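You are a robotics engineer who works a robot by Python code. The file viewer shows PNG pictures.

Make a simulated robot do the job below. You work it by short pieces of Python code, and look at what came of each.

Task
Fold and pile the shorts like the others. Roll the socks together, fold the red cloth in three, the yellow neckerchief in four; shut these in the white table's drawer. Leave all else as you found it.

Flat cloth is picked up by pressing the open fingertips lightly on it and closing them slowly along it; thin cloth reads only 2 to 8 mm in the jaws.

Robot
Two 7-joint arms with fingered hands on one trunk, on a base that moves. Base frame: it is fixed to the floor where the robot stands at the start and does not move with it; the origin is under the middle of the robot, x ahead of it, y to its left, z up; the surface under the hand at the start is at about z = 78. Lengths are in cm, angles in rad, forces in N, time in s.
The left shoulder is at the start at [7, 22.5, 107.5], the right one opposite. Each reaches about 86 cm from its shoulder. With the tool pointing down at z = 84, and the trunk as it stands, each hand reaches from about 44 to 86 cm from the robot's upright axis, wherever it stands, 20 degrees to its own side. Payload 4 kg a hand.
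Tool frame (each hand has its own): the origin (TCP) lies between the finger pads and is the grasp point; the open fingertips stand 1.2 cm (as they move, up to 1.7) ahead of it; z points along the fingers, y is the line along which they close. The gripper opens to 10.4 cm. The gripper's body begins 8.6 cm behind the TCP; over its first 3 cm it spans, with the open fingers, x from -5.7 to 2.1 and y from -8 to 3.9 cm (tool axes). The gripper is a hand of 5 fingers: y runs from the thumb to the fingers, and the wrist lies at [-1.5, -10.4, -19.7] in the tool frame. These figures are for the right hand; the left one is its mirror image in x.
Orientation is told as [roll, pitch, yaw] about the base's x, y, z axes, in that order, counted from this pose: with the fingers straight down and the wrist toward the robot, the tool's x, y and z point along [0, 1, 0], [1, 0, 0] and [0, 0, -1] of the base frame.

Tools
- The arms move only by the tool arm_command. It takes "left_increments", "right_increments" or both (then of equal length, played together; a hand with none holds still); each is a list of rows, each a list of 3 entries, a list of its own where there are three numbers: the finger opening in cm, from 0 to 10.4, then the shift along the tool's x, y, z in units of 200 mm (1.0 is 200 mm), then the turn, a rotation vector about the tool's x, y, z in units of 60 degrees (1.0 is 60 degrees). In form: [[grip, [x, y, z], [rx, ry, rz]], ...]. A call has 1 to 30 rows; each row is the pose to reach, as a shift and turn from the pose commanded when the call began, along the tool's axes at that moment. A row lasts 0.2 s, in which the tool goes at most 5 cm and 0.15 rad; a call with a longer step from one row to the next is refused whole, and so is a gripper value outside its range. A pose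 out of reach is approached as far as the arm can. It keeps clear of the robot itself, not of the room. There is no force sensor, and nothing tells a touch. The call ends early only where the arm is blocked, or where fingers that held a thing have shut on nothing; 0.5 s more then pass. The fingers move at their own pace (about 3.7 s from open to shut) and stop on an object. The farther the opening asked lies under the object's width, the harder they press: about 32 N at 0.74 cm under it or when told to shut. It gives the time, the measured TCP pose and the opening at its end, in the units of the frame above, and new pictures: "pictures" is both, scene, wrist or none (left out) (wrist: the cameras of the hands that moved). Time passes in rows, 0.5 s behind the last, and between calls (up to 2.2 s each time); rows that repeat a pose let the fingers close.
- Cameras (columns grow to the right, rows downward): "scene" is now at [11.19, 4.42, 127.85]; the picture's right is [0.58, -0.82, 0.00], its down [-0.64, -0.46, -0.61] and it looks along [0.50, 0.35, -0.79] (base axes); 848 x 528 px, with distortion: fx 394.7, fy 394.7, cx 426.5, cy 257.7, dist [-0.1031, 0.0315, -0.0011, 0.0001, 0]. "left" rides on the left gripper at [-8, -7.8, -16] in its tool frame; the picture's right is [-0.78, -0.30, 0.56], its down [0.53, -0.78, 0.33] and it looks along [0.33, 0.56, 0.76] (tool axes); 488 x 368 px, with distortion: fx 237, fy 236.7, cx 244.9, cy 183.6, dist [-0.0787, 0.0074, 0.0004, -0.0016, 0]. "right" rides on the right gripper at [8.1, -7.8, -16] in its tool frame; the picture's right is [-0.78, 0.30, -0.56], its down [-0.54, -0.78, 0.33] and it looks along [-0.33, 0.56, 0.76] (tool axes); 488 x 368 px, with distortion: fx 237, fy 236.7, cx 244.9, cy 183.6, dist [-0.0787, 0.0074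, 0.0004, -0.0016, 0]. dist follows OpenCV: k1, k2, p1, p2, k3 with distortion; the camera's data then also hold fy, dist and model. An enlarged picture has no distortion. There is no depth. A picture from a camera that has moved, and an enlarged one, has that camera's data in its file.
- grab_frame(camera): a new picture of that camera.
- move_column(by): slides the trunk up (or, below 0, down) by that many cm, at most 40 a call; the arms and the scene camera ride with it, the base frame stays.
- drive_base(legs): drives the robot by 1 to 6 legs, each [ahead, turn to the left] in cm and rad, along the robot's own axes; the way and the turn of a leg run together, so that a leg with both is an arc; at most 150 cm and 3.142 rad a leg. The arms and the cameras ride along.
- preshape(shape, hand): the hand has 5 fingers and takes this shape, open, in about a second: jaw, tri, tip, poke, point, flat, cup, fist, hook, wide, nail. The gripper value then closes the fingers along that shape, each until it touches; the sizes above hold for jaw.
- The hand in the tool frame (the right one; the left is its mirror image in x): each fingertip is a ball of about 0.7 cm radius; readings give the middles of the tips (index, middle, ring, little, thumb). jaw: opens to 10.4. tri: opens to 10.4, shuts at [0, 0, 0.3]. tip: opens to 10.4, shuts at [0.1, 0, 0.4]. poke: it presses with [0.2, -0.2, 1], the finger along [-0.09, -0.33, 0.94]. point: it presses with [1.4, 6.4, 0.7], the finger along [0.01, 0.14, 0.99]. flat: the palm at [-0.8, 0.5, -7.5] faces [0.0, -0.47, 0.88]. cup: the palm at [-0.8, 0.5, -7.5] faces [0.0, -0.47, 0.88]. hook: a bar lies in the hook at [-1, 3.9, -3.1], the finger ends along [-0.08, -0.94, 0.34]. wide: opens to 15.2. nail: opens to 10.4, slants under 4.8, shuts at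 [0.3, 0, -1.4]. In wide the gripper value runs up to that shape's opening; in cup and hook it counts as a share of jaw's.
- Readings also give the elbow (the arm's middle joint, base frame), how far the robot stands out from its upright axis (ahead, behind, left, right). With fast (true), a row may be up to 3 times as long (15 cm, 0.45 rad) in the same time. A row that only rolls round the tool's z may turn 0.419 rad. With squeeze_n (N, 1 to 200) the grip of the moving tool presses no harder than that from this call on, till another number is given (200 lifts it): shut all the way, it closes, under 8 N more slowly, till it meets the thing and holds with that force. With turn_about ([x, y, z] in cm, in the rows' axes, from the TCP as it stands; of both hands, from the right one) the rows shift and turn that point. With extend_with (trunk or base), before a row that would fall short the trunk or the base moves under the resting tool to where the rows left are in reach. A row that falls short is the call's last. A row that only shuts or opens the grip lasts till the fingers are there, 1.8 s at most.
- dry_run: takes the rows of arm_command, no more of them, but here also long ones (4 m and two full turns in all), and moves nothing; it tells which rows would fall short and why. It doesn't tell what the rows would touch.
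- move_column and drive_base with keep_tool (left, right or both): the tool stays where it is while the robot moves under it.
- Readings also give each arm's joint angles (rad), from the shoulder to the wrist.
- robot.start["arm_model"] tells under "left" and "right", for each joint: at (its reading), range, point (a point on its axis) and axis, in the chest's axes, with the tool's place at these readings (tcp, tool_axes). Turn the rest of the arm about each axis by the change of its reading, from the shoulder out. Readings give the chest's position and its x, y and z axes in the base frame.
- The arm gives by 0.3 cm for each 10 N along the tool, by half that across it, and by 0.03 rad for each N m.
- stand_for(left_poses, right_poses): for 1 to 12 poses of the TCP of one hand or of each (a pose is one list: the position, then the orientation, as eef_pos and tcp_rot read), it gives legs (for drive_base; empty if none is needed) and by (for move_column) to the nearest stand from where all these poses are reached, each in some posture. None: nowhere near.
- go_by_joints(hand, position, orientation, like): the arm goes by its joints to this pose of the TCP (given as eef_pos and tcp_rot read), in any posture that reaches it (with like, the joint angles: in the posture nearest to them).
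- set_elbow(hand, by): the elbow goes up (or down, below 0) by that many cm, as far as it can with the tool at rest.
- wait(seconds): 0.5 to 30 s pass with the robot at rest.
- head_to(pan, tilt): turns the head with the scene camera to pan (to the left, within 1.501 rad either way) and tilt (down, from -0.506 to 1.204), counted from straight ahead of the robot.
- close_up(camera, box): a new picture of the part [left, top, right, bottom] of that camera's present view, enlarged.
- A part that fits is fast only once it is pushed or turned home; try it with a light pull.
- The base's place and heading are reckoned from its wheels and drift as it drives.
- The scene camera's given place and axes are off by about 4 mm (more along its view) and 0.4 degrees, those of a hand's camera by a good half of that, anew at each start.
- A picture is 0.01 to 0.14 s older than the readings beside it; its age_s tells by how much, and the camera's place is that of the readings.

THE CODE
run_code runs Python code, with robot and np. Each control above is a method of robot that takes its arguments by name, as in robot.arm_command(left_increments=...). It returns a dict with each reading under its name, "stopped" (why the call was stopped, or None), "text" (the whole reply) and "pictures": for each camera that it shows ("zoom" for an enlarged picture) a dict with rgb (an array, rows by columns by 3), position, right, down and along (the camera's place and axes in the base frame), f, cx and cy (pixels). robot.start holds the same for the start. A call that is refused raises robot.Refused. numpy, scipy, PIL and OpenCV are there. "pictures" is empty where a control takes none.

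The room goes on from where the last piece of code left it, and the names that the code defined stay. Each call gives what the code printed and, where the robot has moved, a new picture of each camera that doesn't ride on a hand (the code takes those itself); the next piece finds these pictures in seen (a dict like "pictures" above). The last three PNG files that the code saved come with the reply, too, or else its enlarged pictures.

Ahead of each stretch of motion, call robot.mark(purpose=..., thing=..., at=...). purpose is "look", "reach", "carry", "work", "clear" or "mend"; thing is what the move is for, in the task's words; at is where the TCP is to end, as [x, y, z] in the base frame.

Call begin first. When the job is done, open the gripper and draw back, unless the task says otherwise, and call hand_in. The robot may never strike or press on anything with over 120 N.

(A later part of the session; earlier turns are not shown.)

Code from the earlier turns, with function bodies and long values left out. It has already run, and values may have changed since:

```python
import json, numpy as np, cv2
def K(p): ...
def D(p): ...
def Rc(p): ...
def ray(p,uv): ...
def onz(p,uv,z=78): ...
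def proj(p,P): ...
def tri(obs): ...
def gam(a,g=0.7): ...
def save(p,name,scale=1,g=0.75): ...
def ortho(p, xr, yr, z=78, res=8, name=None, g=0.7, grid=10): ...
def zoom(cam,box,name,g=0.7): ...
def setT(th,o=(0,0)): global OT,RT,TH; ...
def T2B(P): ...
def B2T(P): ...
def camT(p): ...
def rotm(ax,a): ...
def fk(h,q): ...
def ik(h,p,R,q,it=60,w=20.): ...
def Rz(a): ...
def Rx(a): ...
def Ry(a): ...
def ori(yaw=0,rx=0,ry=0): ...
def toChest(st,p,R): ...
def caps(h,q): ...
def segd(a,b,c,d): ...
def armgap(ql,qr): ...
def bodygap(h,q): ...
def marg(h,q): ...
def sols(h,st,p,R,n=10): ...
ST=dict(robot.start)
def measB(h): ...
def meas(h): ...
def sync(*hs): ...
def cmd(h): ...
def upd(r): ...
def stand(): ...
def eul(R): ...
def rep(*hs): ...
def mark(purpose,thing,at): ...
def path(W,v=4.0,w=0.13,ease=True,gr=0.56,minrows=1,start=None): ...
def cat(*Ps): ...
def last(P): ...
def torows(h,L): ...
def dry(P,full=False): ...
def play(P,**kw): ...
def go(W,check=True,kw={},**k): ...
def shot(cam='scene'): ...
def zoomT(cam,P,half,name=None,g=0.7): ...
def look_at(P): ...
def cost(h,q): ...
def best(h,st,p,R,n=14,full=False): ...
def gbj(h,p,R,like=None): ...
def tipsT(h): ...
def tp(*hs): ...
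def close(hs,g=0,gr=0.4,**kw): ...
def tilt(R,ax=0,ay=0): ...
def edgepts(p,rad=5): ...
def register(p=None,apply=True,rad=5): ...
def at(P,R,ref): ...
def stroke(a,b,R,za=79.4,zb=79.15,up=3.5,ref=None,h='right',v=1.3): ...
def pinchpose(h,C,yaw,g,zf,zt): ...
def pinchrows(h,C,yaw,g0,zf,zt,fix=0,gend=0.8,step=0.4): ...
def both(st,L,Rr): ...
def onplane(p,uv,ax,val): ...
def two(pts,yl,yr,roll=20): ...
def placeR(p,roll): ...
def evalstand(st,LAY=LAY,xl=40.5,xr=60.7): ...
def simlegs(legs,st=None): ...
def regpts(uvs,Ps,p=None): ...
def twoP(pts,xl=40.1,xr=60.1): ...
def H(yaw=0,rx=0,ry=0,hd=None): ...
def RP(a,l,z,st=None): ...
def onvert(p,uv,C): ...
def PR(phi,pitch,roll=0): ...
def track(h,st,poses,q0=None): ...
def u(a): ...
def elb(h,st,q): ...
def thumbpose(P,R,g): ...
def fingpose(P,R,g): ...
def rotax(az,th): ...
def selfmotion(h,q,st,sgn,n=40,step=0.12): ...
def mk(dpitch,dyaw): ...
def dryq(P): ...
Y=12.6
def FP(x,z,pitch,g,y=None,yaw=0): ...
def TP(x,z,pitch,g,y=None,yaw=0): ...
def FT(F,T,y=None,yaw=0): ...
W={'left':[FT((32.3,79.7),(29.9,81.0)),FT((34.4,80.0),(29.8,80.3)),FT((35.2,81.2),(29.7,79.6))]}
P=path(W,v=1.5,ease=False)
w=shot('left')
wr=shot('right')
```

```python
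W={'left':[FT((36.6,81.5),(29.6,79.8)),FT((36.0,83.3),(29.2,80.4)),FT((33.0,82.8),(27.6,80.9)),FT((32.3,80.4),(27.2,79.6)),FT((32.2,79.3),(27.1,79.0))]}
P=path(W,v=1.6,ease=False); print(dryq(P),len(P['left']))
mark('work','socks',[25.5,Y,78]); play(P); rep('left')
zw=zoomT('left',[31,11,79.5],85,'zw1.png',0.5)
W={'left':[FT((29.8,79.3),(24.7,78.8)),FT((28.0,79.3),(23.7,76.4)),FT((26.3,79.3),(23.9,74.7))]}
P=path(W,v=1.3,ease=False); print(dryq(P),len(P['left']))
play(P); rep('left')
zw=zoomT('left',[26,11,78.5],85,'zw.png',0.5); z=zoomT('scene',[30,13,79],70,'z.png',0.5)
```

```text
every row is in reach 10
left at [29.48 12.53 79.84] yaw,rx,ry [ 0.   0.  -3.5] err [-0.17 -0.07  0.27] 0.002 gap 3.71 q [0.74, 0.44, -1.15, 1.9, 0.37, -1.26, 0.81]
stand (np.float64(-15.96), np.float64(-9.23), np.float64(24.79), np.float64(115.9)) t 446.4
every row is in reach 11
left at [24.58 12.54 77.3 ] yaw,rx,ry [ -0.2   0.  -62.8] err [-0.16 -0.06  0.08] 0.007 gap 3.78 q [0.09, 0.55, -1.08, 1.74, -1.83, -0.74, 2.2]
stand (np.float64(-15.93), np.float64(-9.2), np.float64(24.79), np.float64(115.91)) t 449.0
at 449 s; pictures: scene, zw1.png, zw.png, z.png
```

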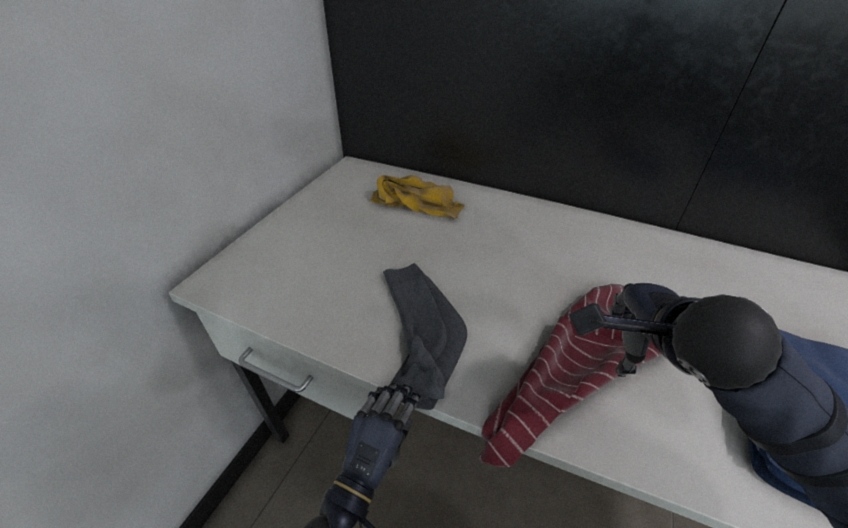

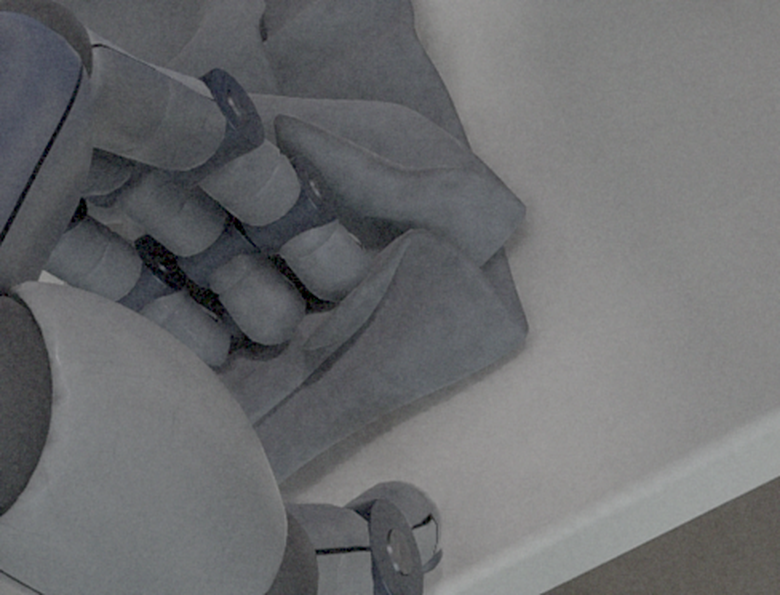

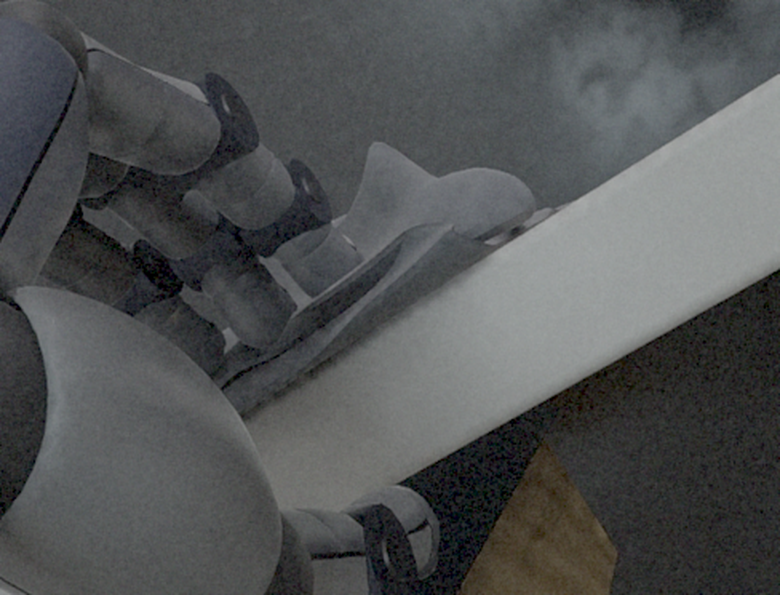

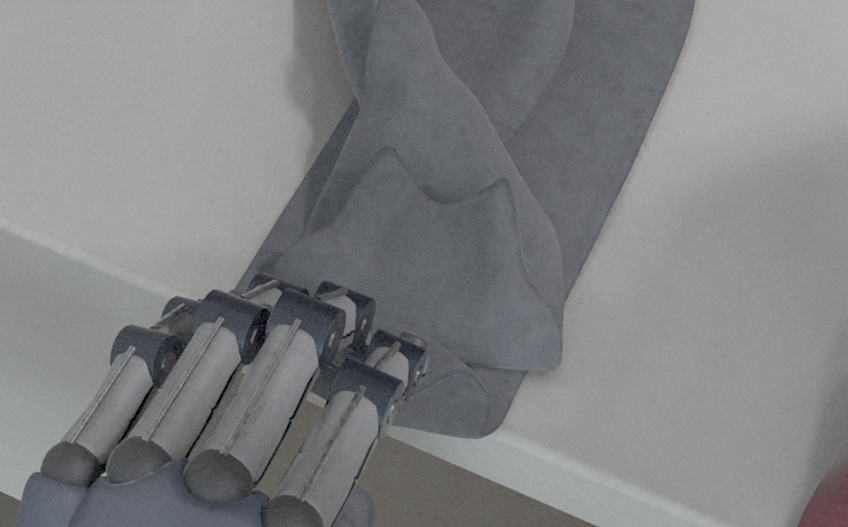

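```python
W={'left':[FT((26.8,81.2),(23.9,76.0)),FT((30.2,81.3),(24.6,76.9)),FT((30.5,79.1),(24.7,76.3))]}
P=path(W,v=1.6,ease=False)
W2={'left':[FT((28.2,79.05),(24.7,76.0)),FT((26.3,79.05),(24.6,76.2))]}
P2=path(W2,v=0.9,gr=0.4,ease=False,start=last(P))
print(dryq(cat(P,P2)),len(P['left']),len(P2['left']),[ (eul(e[1])[2],round(e[2],1)) for e in W['left']+W2['left']])
play(cat(P,P2)); rep('left')
zw=zoomT('left',[26,11,78.5],85,'zw.png',0.5); z=zoomT('scene',[28,13,79],70,'z.png',0.5)
```

```text
every row is in reach 7 8 [(np.float64(-60.9), np.float64(4.5)), (np.float64(-38.2), np.float64(5.7)), (np.float64(-25.8), np.float64(5.0)), (np.float64(-41.1), np.float64(3.2)), (np.float64(-59.2), np.float64(1.9))]
left at [24.97 12.6  77.99] yaw,rx,ry [  0.1   0.  -59.3] err [-0.14 -0.    0.13] 0.003 gap 2.11 q [-0.02, 0.49, -0.89, 1.81, -1.79, -0.55, 2.1]
stand (np.float64(-15.95), np.float64(-9.18), np.float64(24.79), np.float64(115.93)) t 452.6
at 453 s; pictures: scene, zw.png, z.png
```

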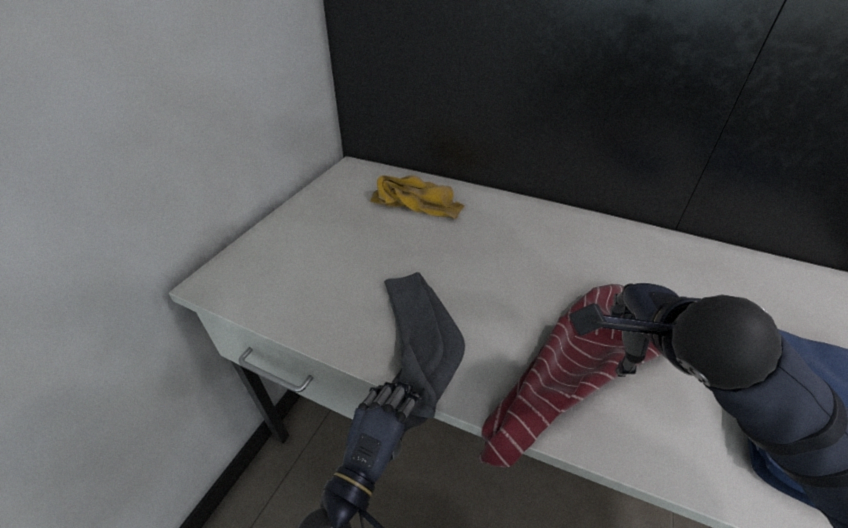

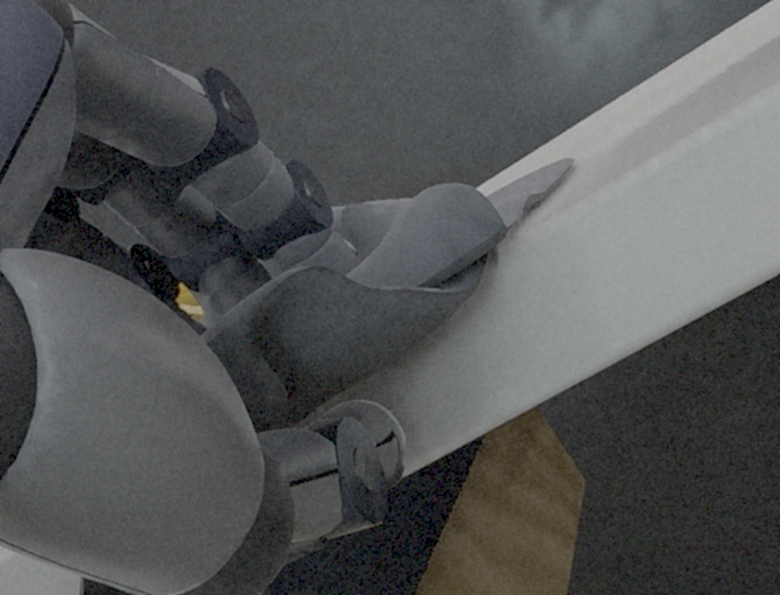

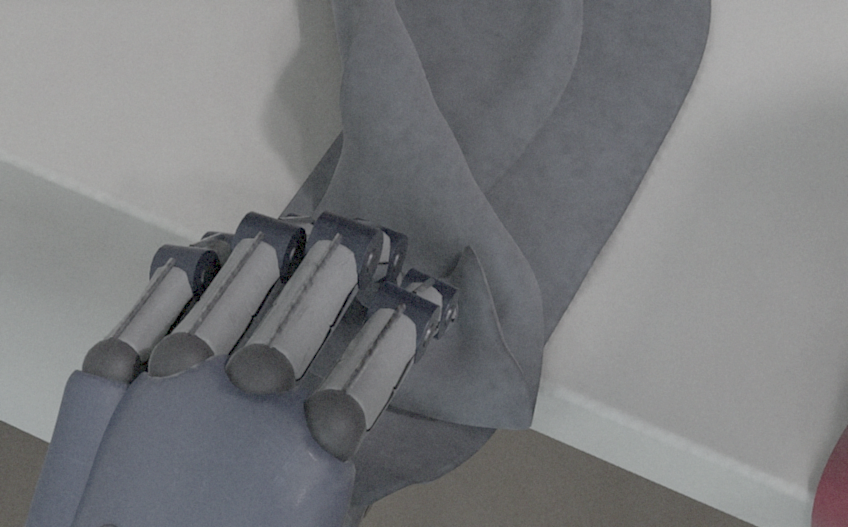

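```python
zw=zoomT('left',[23,12,78.5],55,'zw.png',0.4); z=zoomT('scene',[23,12,78.5],40,'z.png',0.4); w=shot('left'); save(w,'w.png',1.8,0.45)
```

```text
at 453 s; pictures: zw.png, z.png, w.png
```

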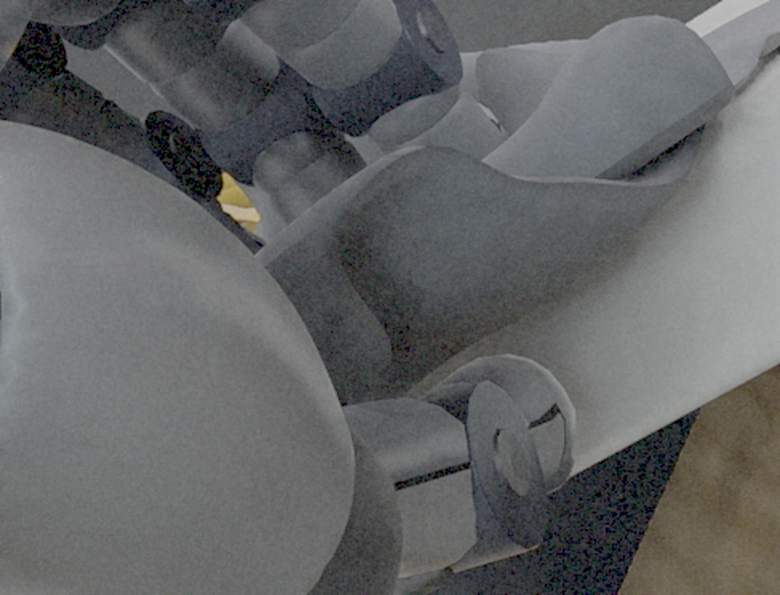

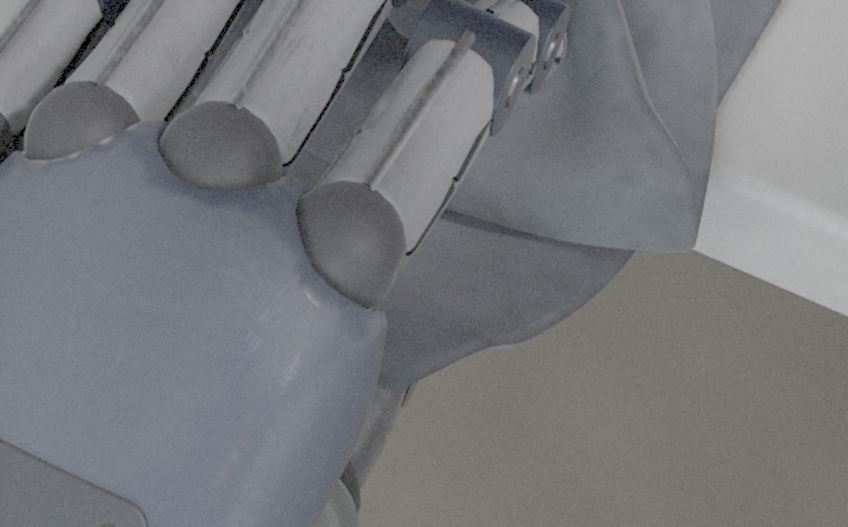

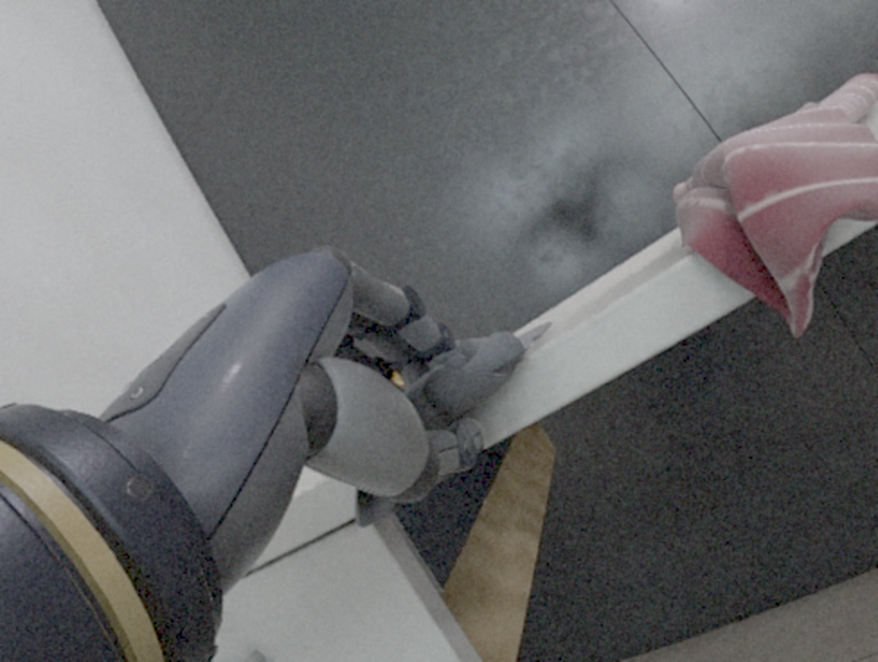

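```python
mark('mend','socks',[21,13,74.5])
W={'left':[FT((25.8,80.8),(23.8,75.8)),FT((21.6,81.0),(19.8,73.6)),FT((21.4,79.9),(20.5,70.4))]}
P=path(W,v=1.8,ease=False); print(dryq(P),len(P['left']),[ (eul(e[1])[2],round(e[2],1)) for e in W['left']])
play(P); rep('left')
zw=zoomT('left',[25,13,75.5],85,'zw.png',0.5); z=zoomT('scene',[27,13,77],70,'z.png',0.5)
```

```text
every row is in reach 12 [(np.float64(-68.2), np.float64(3.9)), (np.float64(-76.3), np.float64(6.2)), (np.float64(-84.6), np.float64(8.1))]
left at [20.4  12.49 75.36] yaw,rx,ry [ -0.1   0.1 -84.8] err [-0.13 -0.11  0.15] 0.005 gap 7.96 q [0.08, 0.44, -1.15, 1.34, -2.33, -1.27, 2.64]
stand (np.float64(-15.93), np.float64(-9.21), np.float64(24.79), np.float64(115.92)) t 455.5
at 457 s; pictures: scene, zw.png, z.png
```

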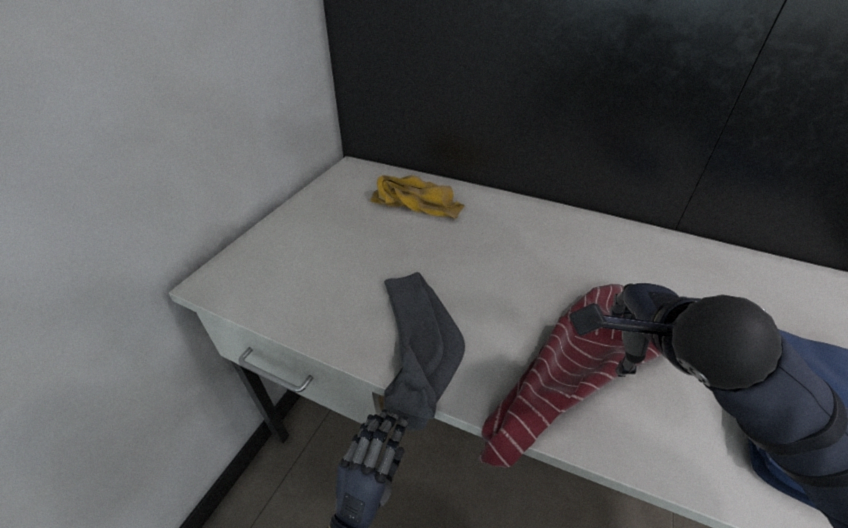

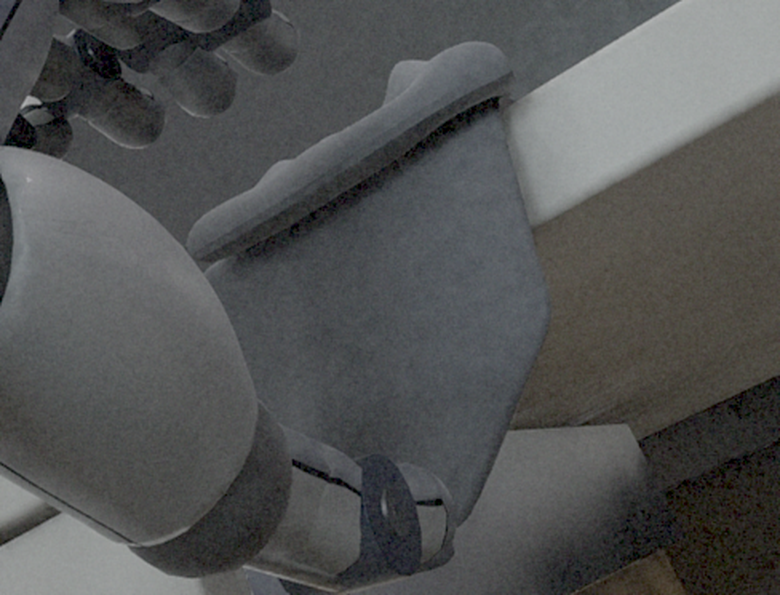

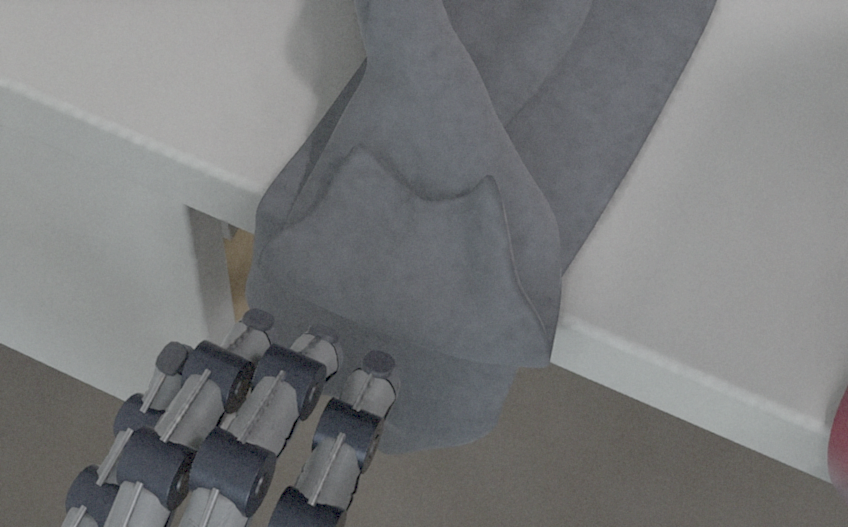

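```python
print('tail shoulderR, tipR',onplane(zw,np.array([(549,315),(462,523),(510,100)])/1.6,0,25.6))
print(tri([(zw,np.array((549,315))/1.6),(z,(492,432))]))
print('upper fold R',tri([(zw,np.array((513,80))/1.6),(z,(549,364))]))
print('upper',onz(z,[(355,146),(490,176),(440,200),(258,262),(549,364)],79.2).round(1))
print(onz(z,[(257,205),(562,310)],78.2).round(1))
```

```text
tail shoulderR, tipR [[25.6  10.13 73.55]
 [25.6  13.76 70.73]
 [25.6   8.68 78.03]]
(array([24.80193318,  9.95862063, 73.39536938]), [0.03, 0.03])
upper fold R (array([25.0711569 ,  8.33781128, 78.17823944]), [0.03, 0.03])
upper [[28.3 16.  79.2]
 [29.  12.  79.2]
 [27.7 13.  79.2]
 [23.9 16.8 79.2]
 [24.6  8.2 79.2]]
[[25.9 18.  78.2]
 [26.6  8.7 78.2]]
at 457 s; pictures: none, as the robot has not moved
```

```python
print(onz(zw,np.array([(510,430),(625,425)])/1.6,75).round(1))
Y=14.6
W={'left':[FT((23.8,80.4),(23.2,69.6)),FT((27.6,80.7),(27.1,70.0)),FT((27.6,80.8),(27.2,71.2)),FT((25.7,80.9),(25.2,72.1)),FT((23.7,80.5),(23.1,74.1)),FT((22.7,79.9),(22.2,77.0))]}
P=path(W,v=1.4,gr=0.5,ease=False); print(dryq(P),len(P['left']),[ (eul(e[1])[2],round(e[2],1)) for e in W['left']])
assert onz(zw,np.array([(510,430)])/1.6,75)[0]>30
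play(P); rep('left')
zw=zoomT('left',[23,14,77.5],70,'zw.png',0.45); z=zoomT('scene',[24,14,78],55,'z.png',0.45)
```

```text
[[49.4 20.1 75. ]
 [68.9 20.3 75. ]]
every row is in reach 21 [(np.float64(-86.8), np.float64(9.4)), (np.float64(-87.3), np.float64(9.3)), (np.float64(-87.6), np.float64(8.2)), (np.float64(-86.7), np.float64(7.4)), (np.float64(-84.6), np.float64(5.0)), (np.float64(-80.2), np.float64(1.5))]
left at [21.88 14.53 78.61] yaw,rx,ry [ -0.1   0.1 -80.4] err [-0.16 -0.07  0.06] 0.004 gap 1.76 q [0.08, 0.54, -1.09, 1.55, -2.23, -1.07, 2.57]
stand (np.float64(-15.95), np.float64(-9.2), np.float64(24.79), np.float64(115.93)) t 461.7
at 463 s; pictures: scene, zw.png, z.png
```

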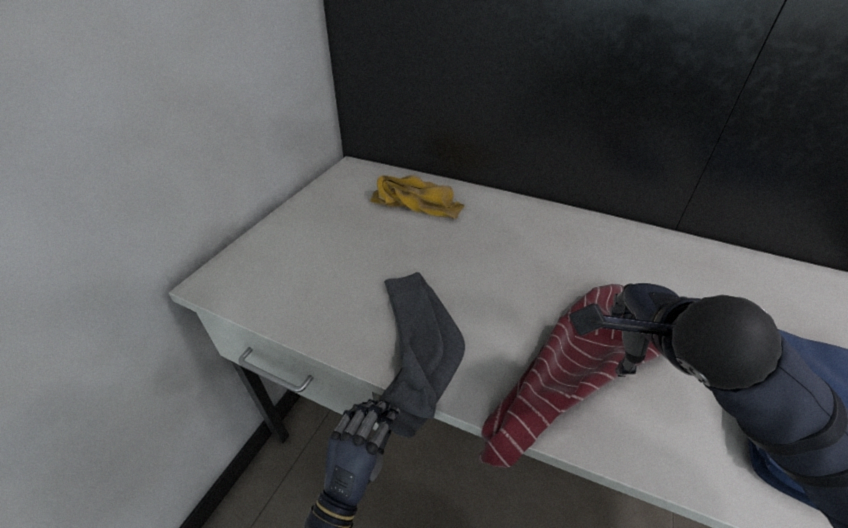

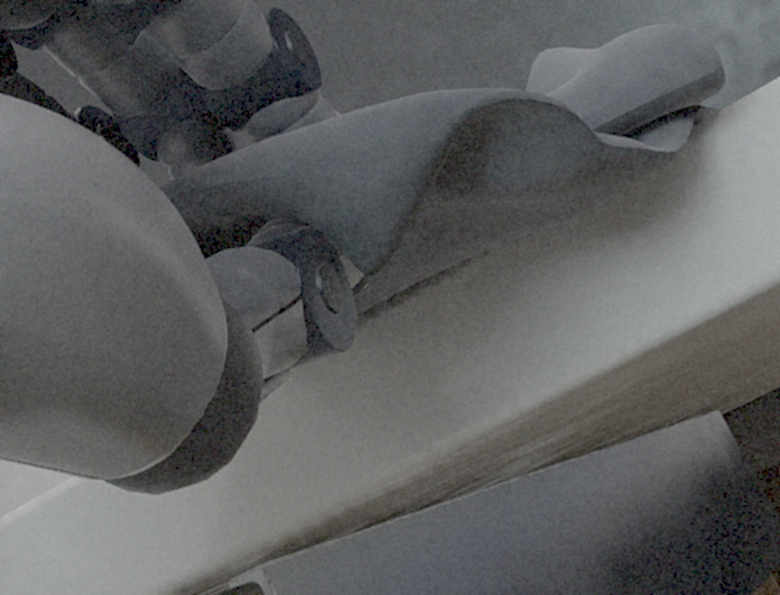

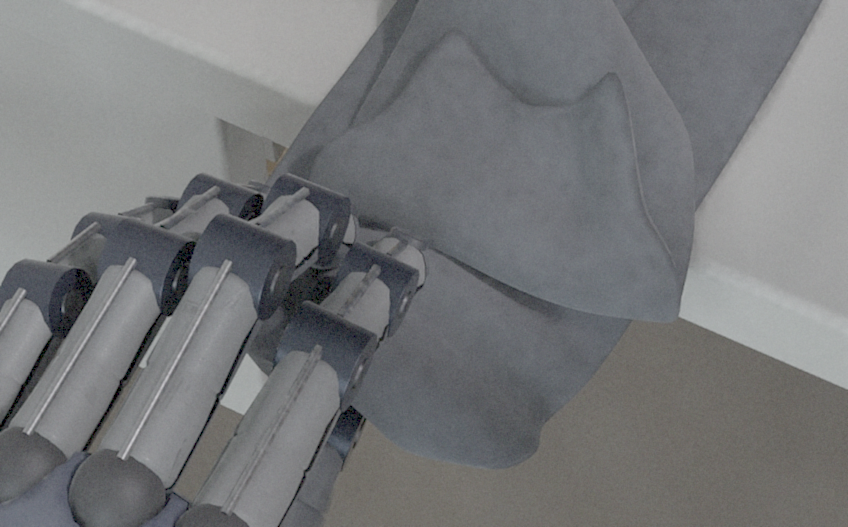

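```python
pe=FP(22.3,79.3,-80,0)
Pc={'left':[FT((22.5,79.6),(22.05,77.2))]+[pe]*4}
W={'left':[FP(23.0,81.6,-55,0,14.4),FP(26.0,83.6,-15,0,13.8),FP(30.0,83.0,22,0,13.2),FP(33.0,80.6,46,0,13.0)]}
P=path(W,v=2,start={'left':pe}); print(dryq(cat(Pc,P)),len(P['left']))
play(Pc); tp('left')
mark('work','socks',W['left'][-1][0]); play(P); rep('left'); Y=13.0
zw=zoomT('left',[31,12,79.5],85,'zw.png',0.5); z=zoomT('scene',[31,13,79],60,'z.png',0.5)
```

```text
every row is in reach 19
left tips [[-0.62, 0.69, 0.49], [0.88, 0.39, 0.47], [2.79, 0.0, 0.17], [4.28, 0.23, -1.2], [-0.06, -0.64, 0.37]] low z [78.54 78.24 77.91 78.37 77.25]
left at [32.54 12.88 81.66] yaw,rx,ry [-0.   0.1 46.2] err [-0.17 -0.12  0.16] 0.004 gap 0.0 q [1.15, -0.05, -1.15, 0.84, 1.03, -1.74, 0.37]
stand (np.float64(-15.94), np.float64(-9.21), np.float64(24.79), np.float64(115.91)) t 468.6
at 470 s; pictures: scene, zw.png, z.png
```

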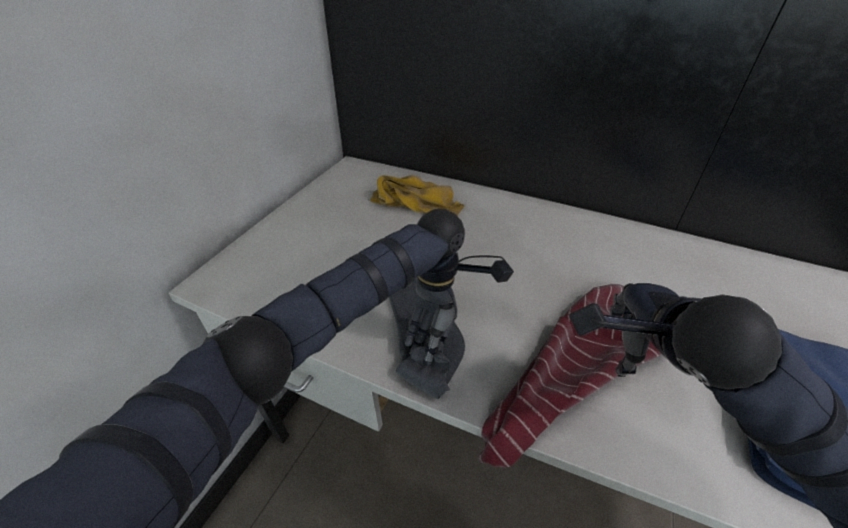

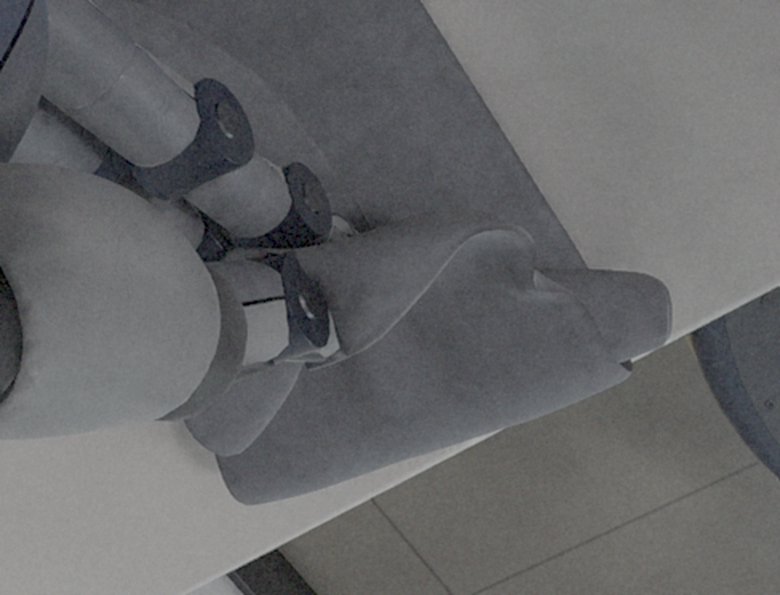

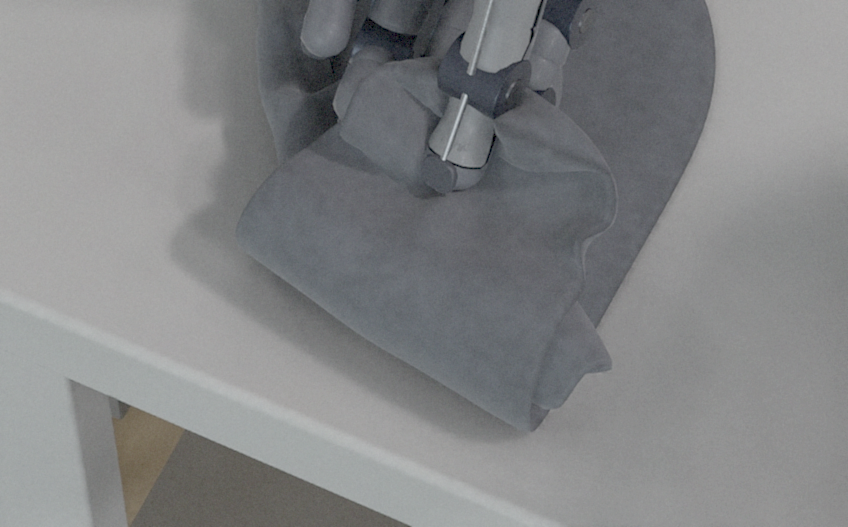

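```python
W={'left':[FT((33.2,80.6),(30.6,83.5)),FT((36.2,80.9),(32.8,84.5)),FT((37.6,82.3),(33.0,84.6)),FT((35.0,83.8),(29.6,83.4))]}
P=path(W,v=1.6,ease=False); print(dryq(P),len(P['left']),[ (eul(e[1])[2],round(e[2],1)) for e in W['left']])
play(P); rep('left')
zw=zoomT('left',[31,12,79.5],85,'zw.png',0.5); z=zoomT('scene',[33,13,79],70,'z.png',0.5)
```

```text
every row is in reach 15 [(np.float64(48.1), np.float64(2.4)), (np.float64(46.6), np.float64(3.5)), (np.float64(26.6), np.float64(3.7)), (np.float64(-4.2), np.float64(4.0))]
left at [32.15 12.87 84.21] yaw,rx,ry [-0.1  0.1 -4.5] err [-0.14 -0.13  0.19] 0.005 gap 4.06 q [1.12, 0.49, -1.45, 1.87, 0.56, -1.18, 1.04]
stand (np.float64(-15.9), np.float64(-9.24), np.float64(24.78), np.float64(115.84)) t 475.7
at 476 s; pictures: scene, zw.png, z.png
```

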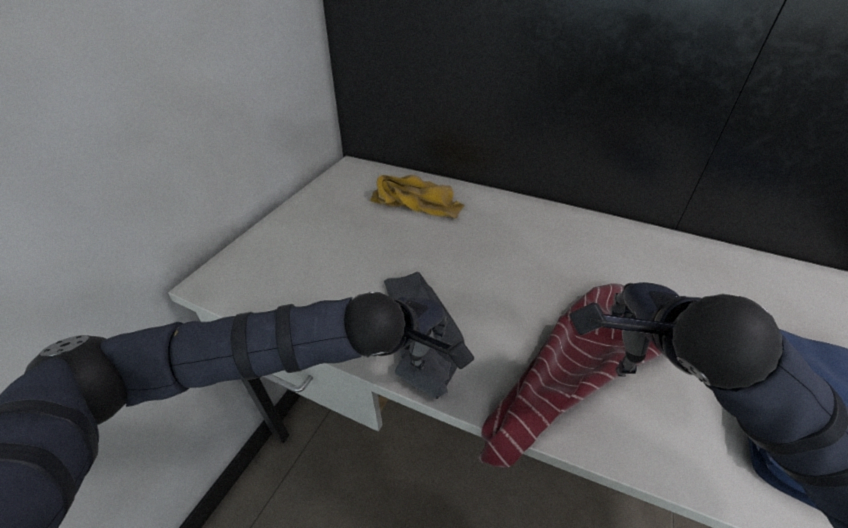

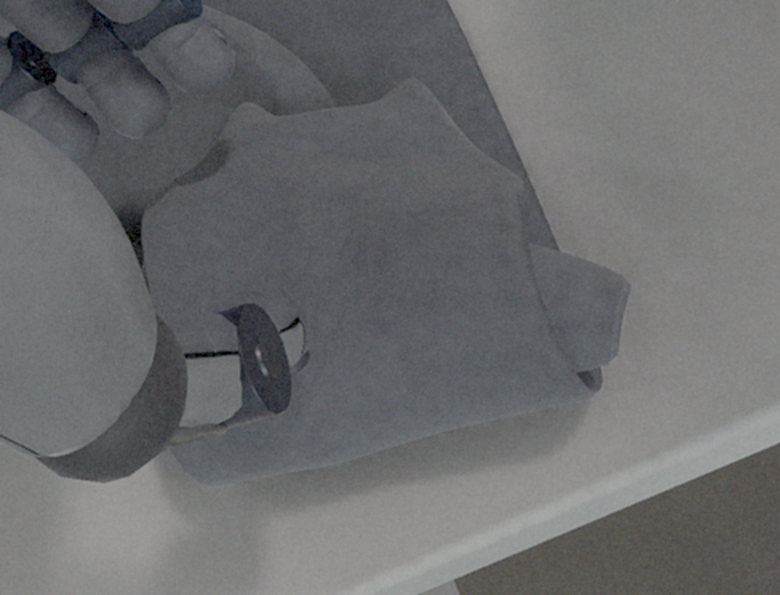

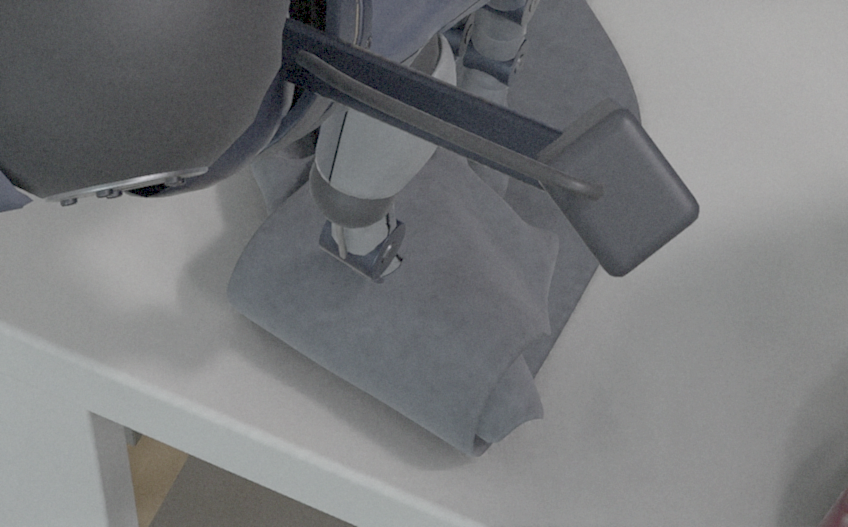

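```python
for nm,a,b in [('apexR',(597,392),(478,456)),('tipR',(415,79),(557,235)),('apexL',(207,484),(232,308)),('shoulderR',(522,181),(548,333)),('upperfold',(630,284),(543,417))]:
    X,e=tri([(zw,np.array(a)/1.6),(z,b)]); print(nm,X.round(2),e)
print(tipsT('left').round(2), ST['left_fingertips'])
zt=zoomT('left',tipsT('left')[4],41,'zw.png',0.45)
```

```text
apexR [27.34  8.85 80.13] [0.02, 0.02]
tipR [32.05  8.49 84.21] [0.15, 0.15]
apexL [29.06 17.38 79.3 ] [0.01, 0.01]
shoulderR [30.38  8.03 82.21] [0.12, 0.12]
upperfold [28.18  7.3  81.88] [0.07, 0.07]
[[34.85 12.23 84.01]
 [34.91 13.96 84.02]
 [34.95 15.58 84.46]
 [34.99 17.1  85.59]
 [29.55 12.98 83.67]] [[-0.63, 2.67, 0.41], [1.1, 2.73, 0.41], [2.72, 2.8, -0.03], [4.24, 2.93, -1.15], [0.11, -2.64, 0.34]]
at 476 s; pictures: zw.png
```

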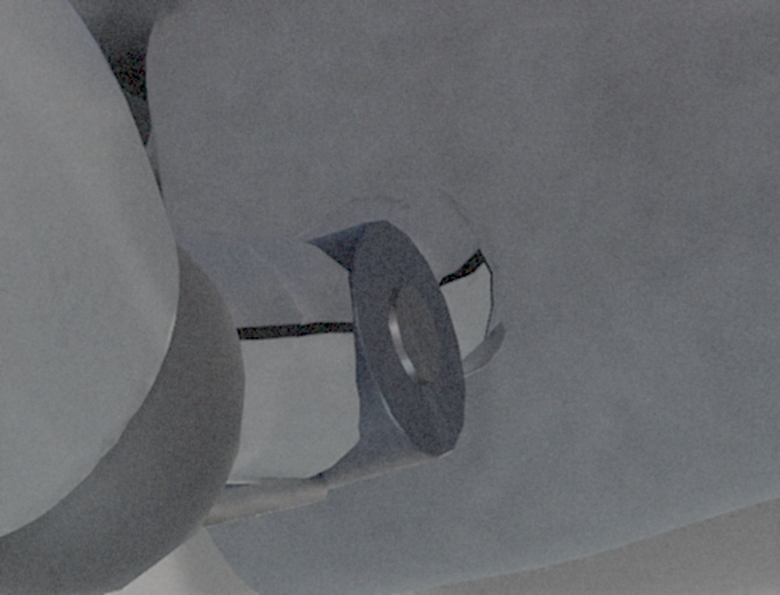

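```python
Y=12.8
W={'left':[FT((35.2,84.6),(30.3,82.0)),FT((34.0,83.2),(29.9,79.9)),FT((32.5,81.0),(29.5,79.6)),FT((32.0,79.3),(29.2,79.8))]}
P=path(W,v=1.3,ease=False); print(dryq(P),len(P['left']),[ (eul(e[1])[2],round(e[2],1)) for e in W['left']])
play(P); rep('left')
zw=zoomT('left',[31,12,79.5],85,'zw.png',0.5); z=zoomT('scene',[31,13,79],60,'z.png',0.5)
```

```text
every row is in reach 15 [(np.float64(-28.0), np.float64(4.1)), (np.float64(-38.8), np.float64(3.8)), (np.float64(-25.0), np.float64(1.9)), (np.float64(10.1), np.float64(1.4))]
left at [30.6  12.71 80.44] yaw,rx,ry [-0.   0.1 10. ] err [-0.1  -0.09  0.48] 0.004 gap 1.21 q [1.15, 0.41, -1.48, 1.71, 0.81, -1.24, 0.92]
stand (np.float64(-15.99), np.float64(-9.24), np.float64(24.78), np.float64(115.86)) t 479.2
at 479 s; pictures: scene, zw.png, z.png
```

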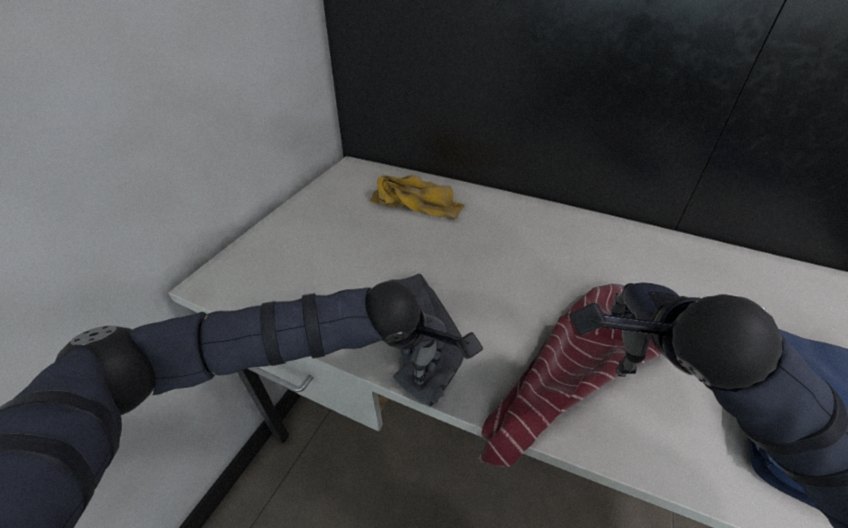

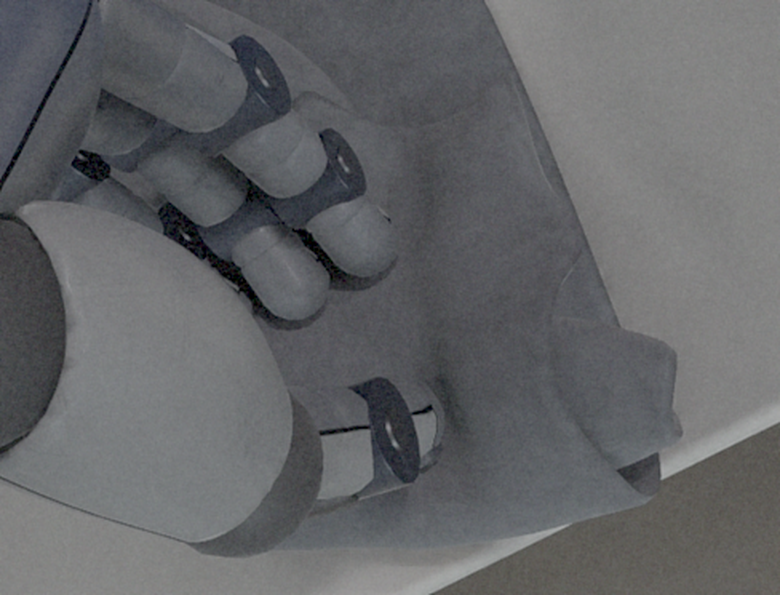

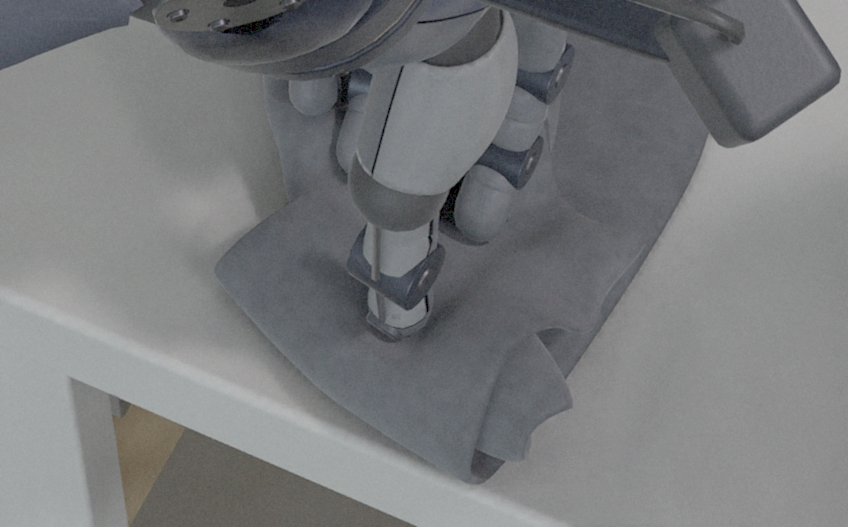

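```python
W={'left':[FT((31.8,80.8),(28.3,81.5)),FT((30.0,80.8),(24.9,80.6)),FT((29.9,79.45),(24.2,77.4))]}
P=path(W,v=1.4,ease=False)
W2={'left':[FT((28.0,79.4),(24.4,75.9)),FT((26.3,79.35),(24.6,76.0))]}
P2=path(W2,v=0.9,gr=0.4,ease=False,start=last(P))
print(dryq(cat(P,P2)),len(P['left']),len(P2['left']),[ (eul(e[1])[2],round(e[2],1)) for e in W['left']+W2['left']])
play(cat(P,P2)); rep('left')
zw=zoomT('left',[26,11,78.5],75,'zw.png',0.5); z=zoomT('scene',[30,14,79],80,'z.png',0.5)
```

```text
every row is in reach 7 7 [(np.float64(11.3), np.float64(2.1)), (np.float64(-2.2), np.float64(3.7)), (np.float64(-19.8), np.float64(4.6)), (np.float64(-44.2), np.float64(3.6)), (np.float64(-63.1), np.float64(2.3))]
left at [24.83 12.58 78.32] yaw,rx,ry [ -0.1  -0.4 -63.5] err [-0.26 -0.22  0.43] 0.009 gap 2.22 q [0.46, 0.64, -1.55, 1.76, -1.54, -1.05, 2.15]
stand (np.float64(-15.98), np.float64(-9.22), np.float64(24.79), np.float64(115.93)) t 482.6
at 483 s; pictures: scene, zw.png, z.png
```

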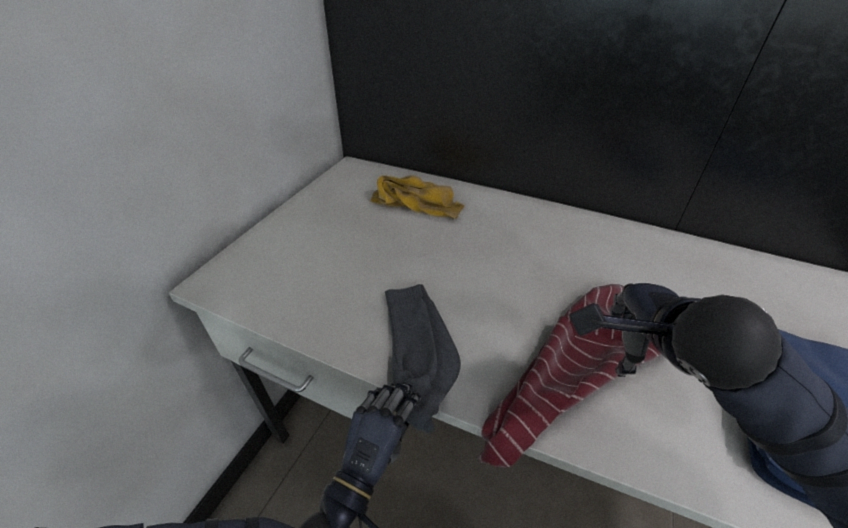

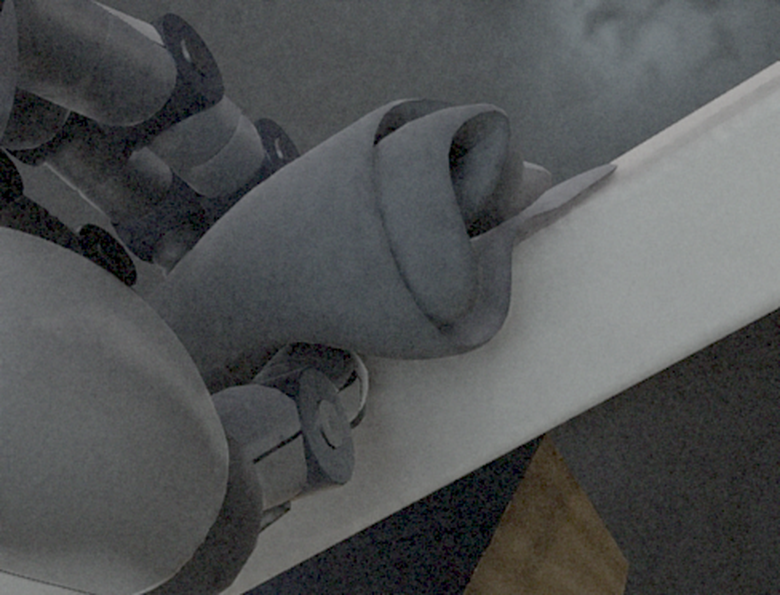

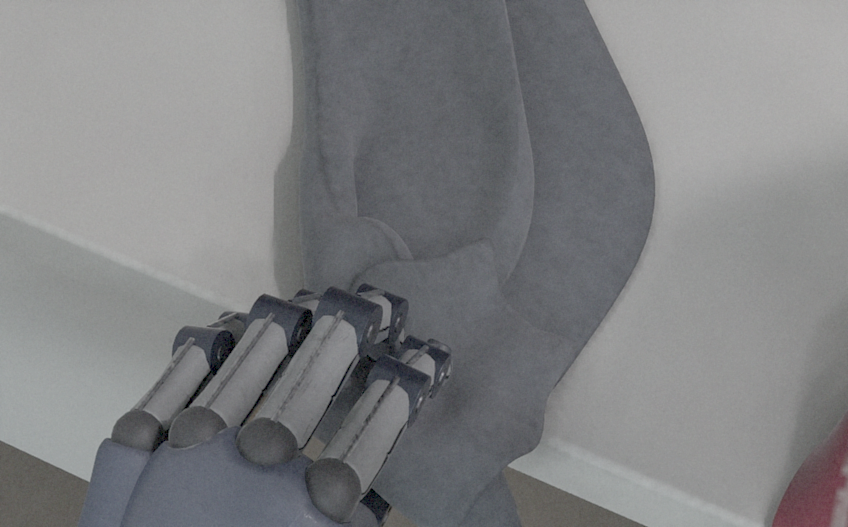

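```python
pe=FP(26.2,79.6,-62,1.0); pe=(pe[0],pe[1],0.0)
Pc={'left':[FT((26.25,79.5),(24.7,76.6))]+[pe]*4}
play(Pc); tp('left'); print(ST['left_finger_gap'])
def FG(x,z,pitch,gm,y,yaw): 
    p,R,_=FP(x,z,pitch,gm,y,yaw); return (p,R,0.0)
gm=0.8
W={'left':[FG(26.4,82,-42,gm,12.8,0),FG(28.0,83.6,-8,gm,13.0,5),FG(30.3,82.8,24,gm,13.4,11),FG(32.2,80.2,48,gm,13.8,15)]}
P=path(W,v=2); print(dryq(P),len(P['left']))
mark('work','socks',W['left'][-1][0]); play(P); rep('left'); print(tipsT('left').round(2))
zw=zoomT('left',[31,12,80],85,'zw.png',0.5); z=zoomT('scene',[32,14,79],70,'z.png',0.5)
```

```text
left tips [[-0.75, 0.97, 0.49], [1.09, 1.16, 0.5], [2.72, 0.33, 0.2], [4.25, 0.38, -1.15], [0.01, -1.29, 0.39]] low z [79.1  79.26 78.66 79.33 77.13]
0.27
every row is in reach 17
left at [31.64 13.6  81.48] yaw,rx,ry [ 10.1 -11.1  47. ] err [-0.15 -0.09  0.18] 0.001 gap 0.0 q [1.18, 0.04, -1.24, 0.91, 1.18, -1.71, 0.64]
stand (np.float64(-15.91), np.float64(-9.23), np.float64(24.79), np.float64(115.97)) t 489.0
[[31.91 12.96 80.36]
 [31.49 14.72 80.68]
 [30.87 16.1  81.69]
 [31.51 17.99 82.24]
 [30.76 13.15 82.1 ]]
at 489 s; pictures: scene, zw.png, z.png
```

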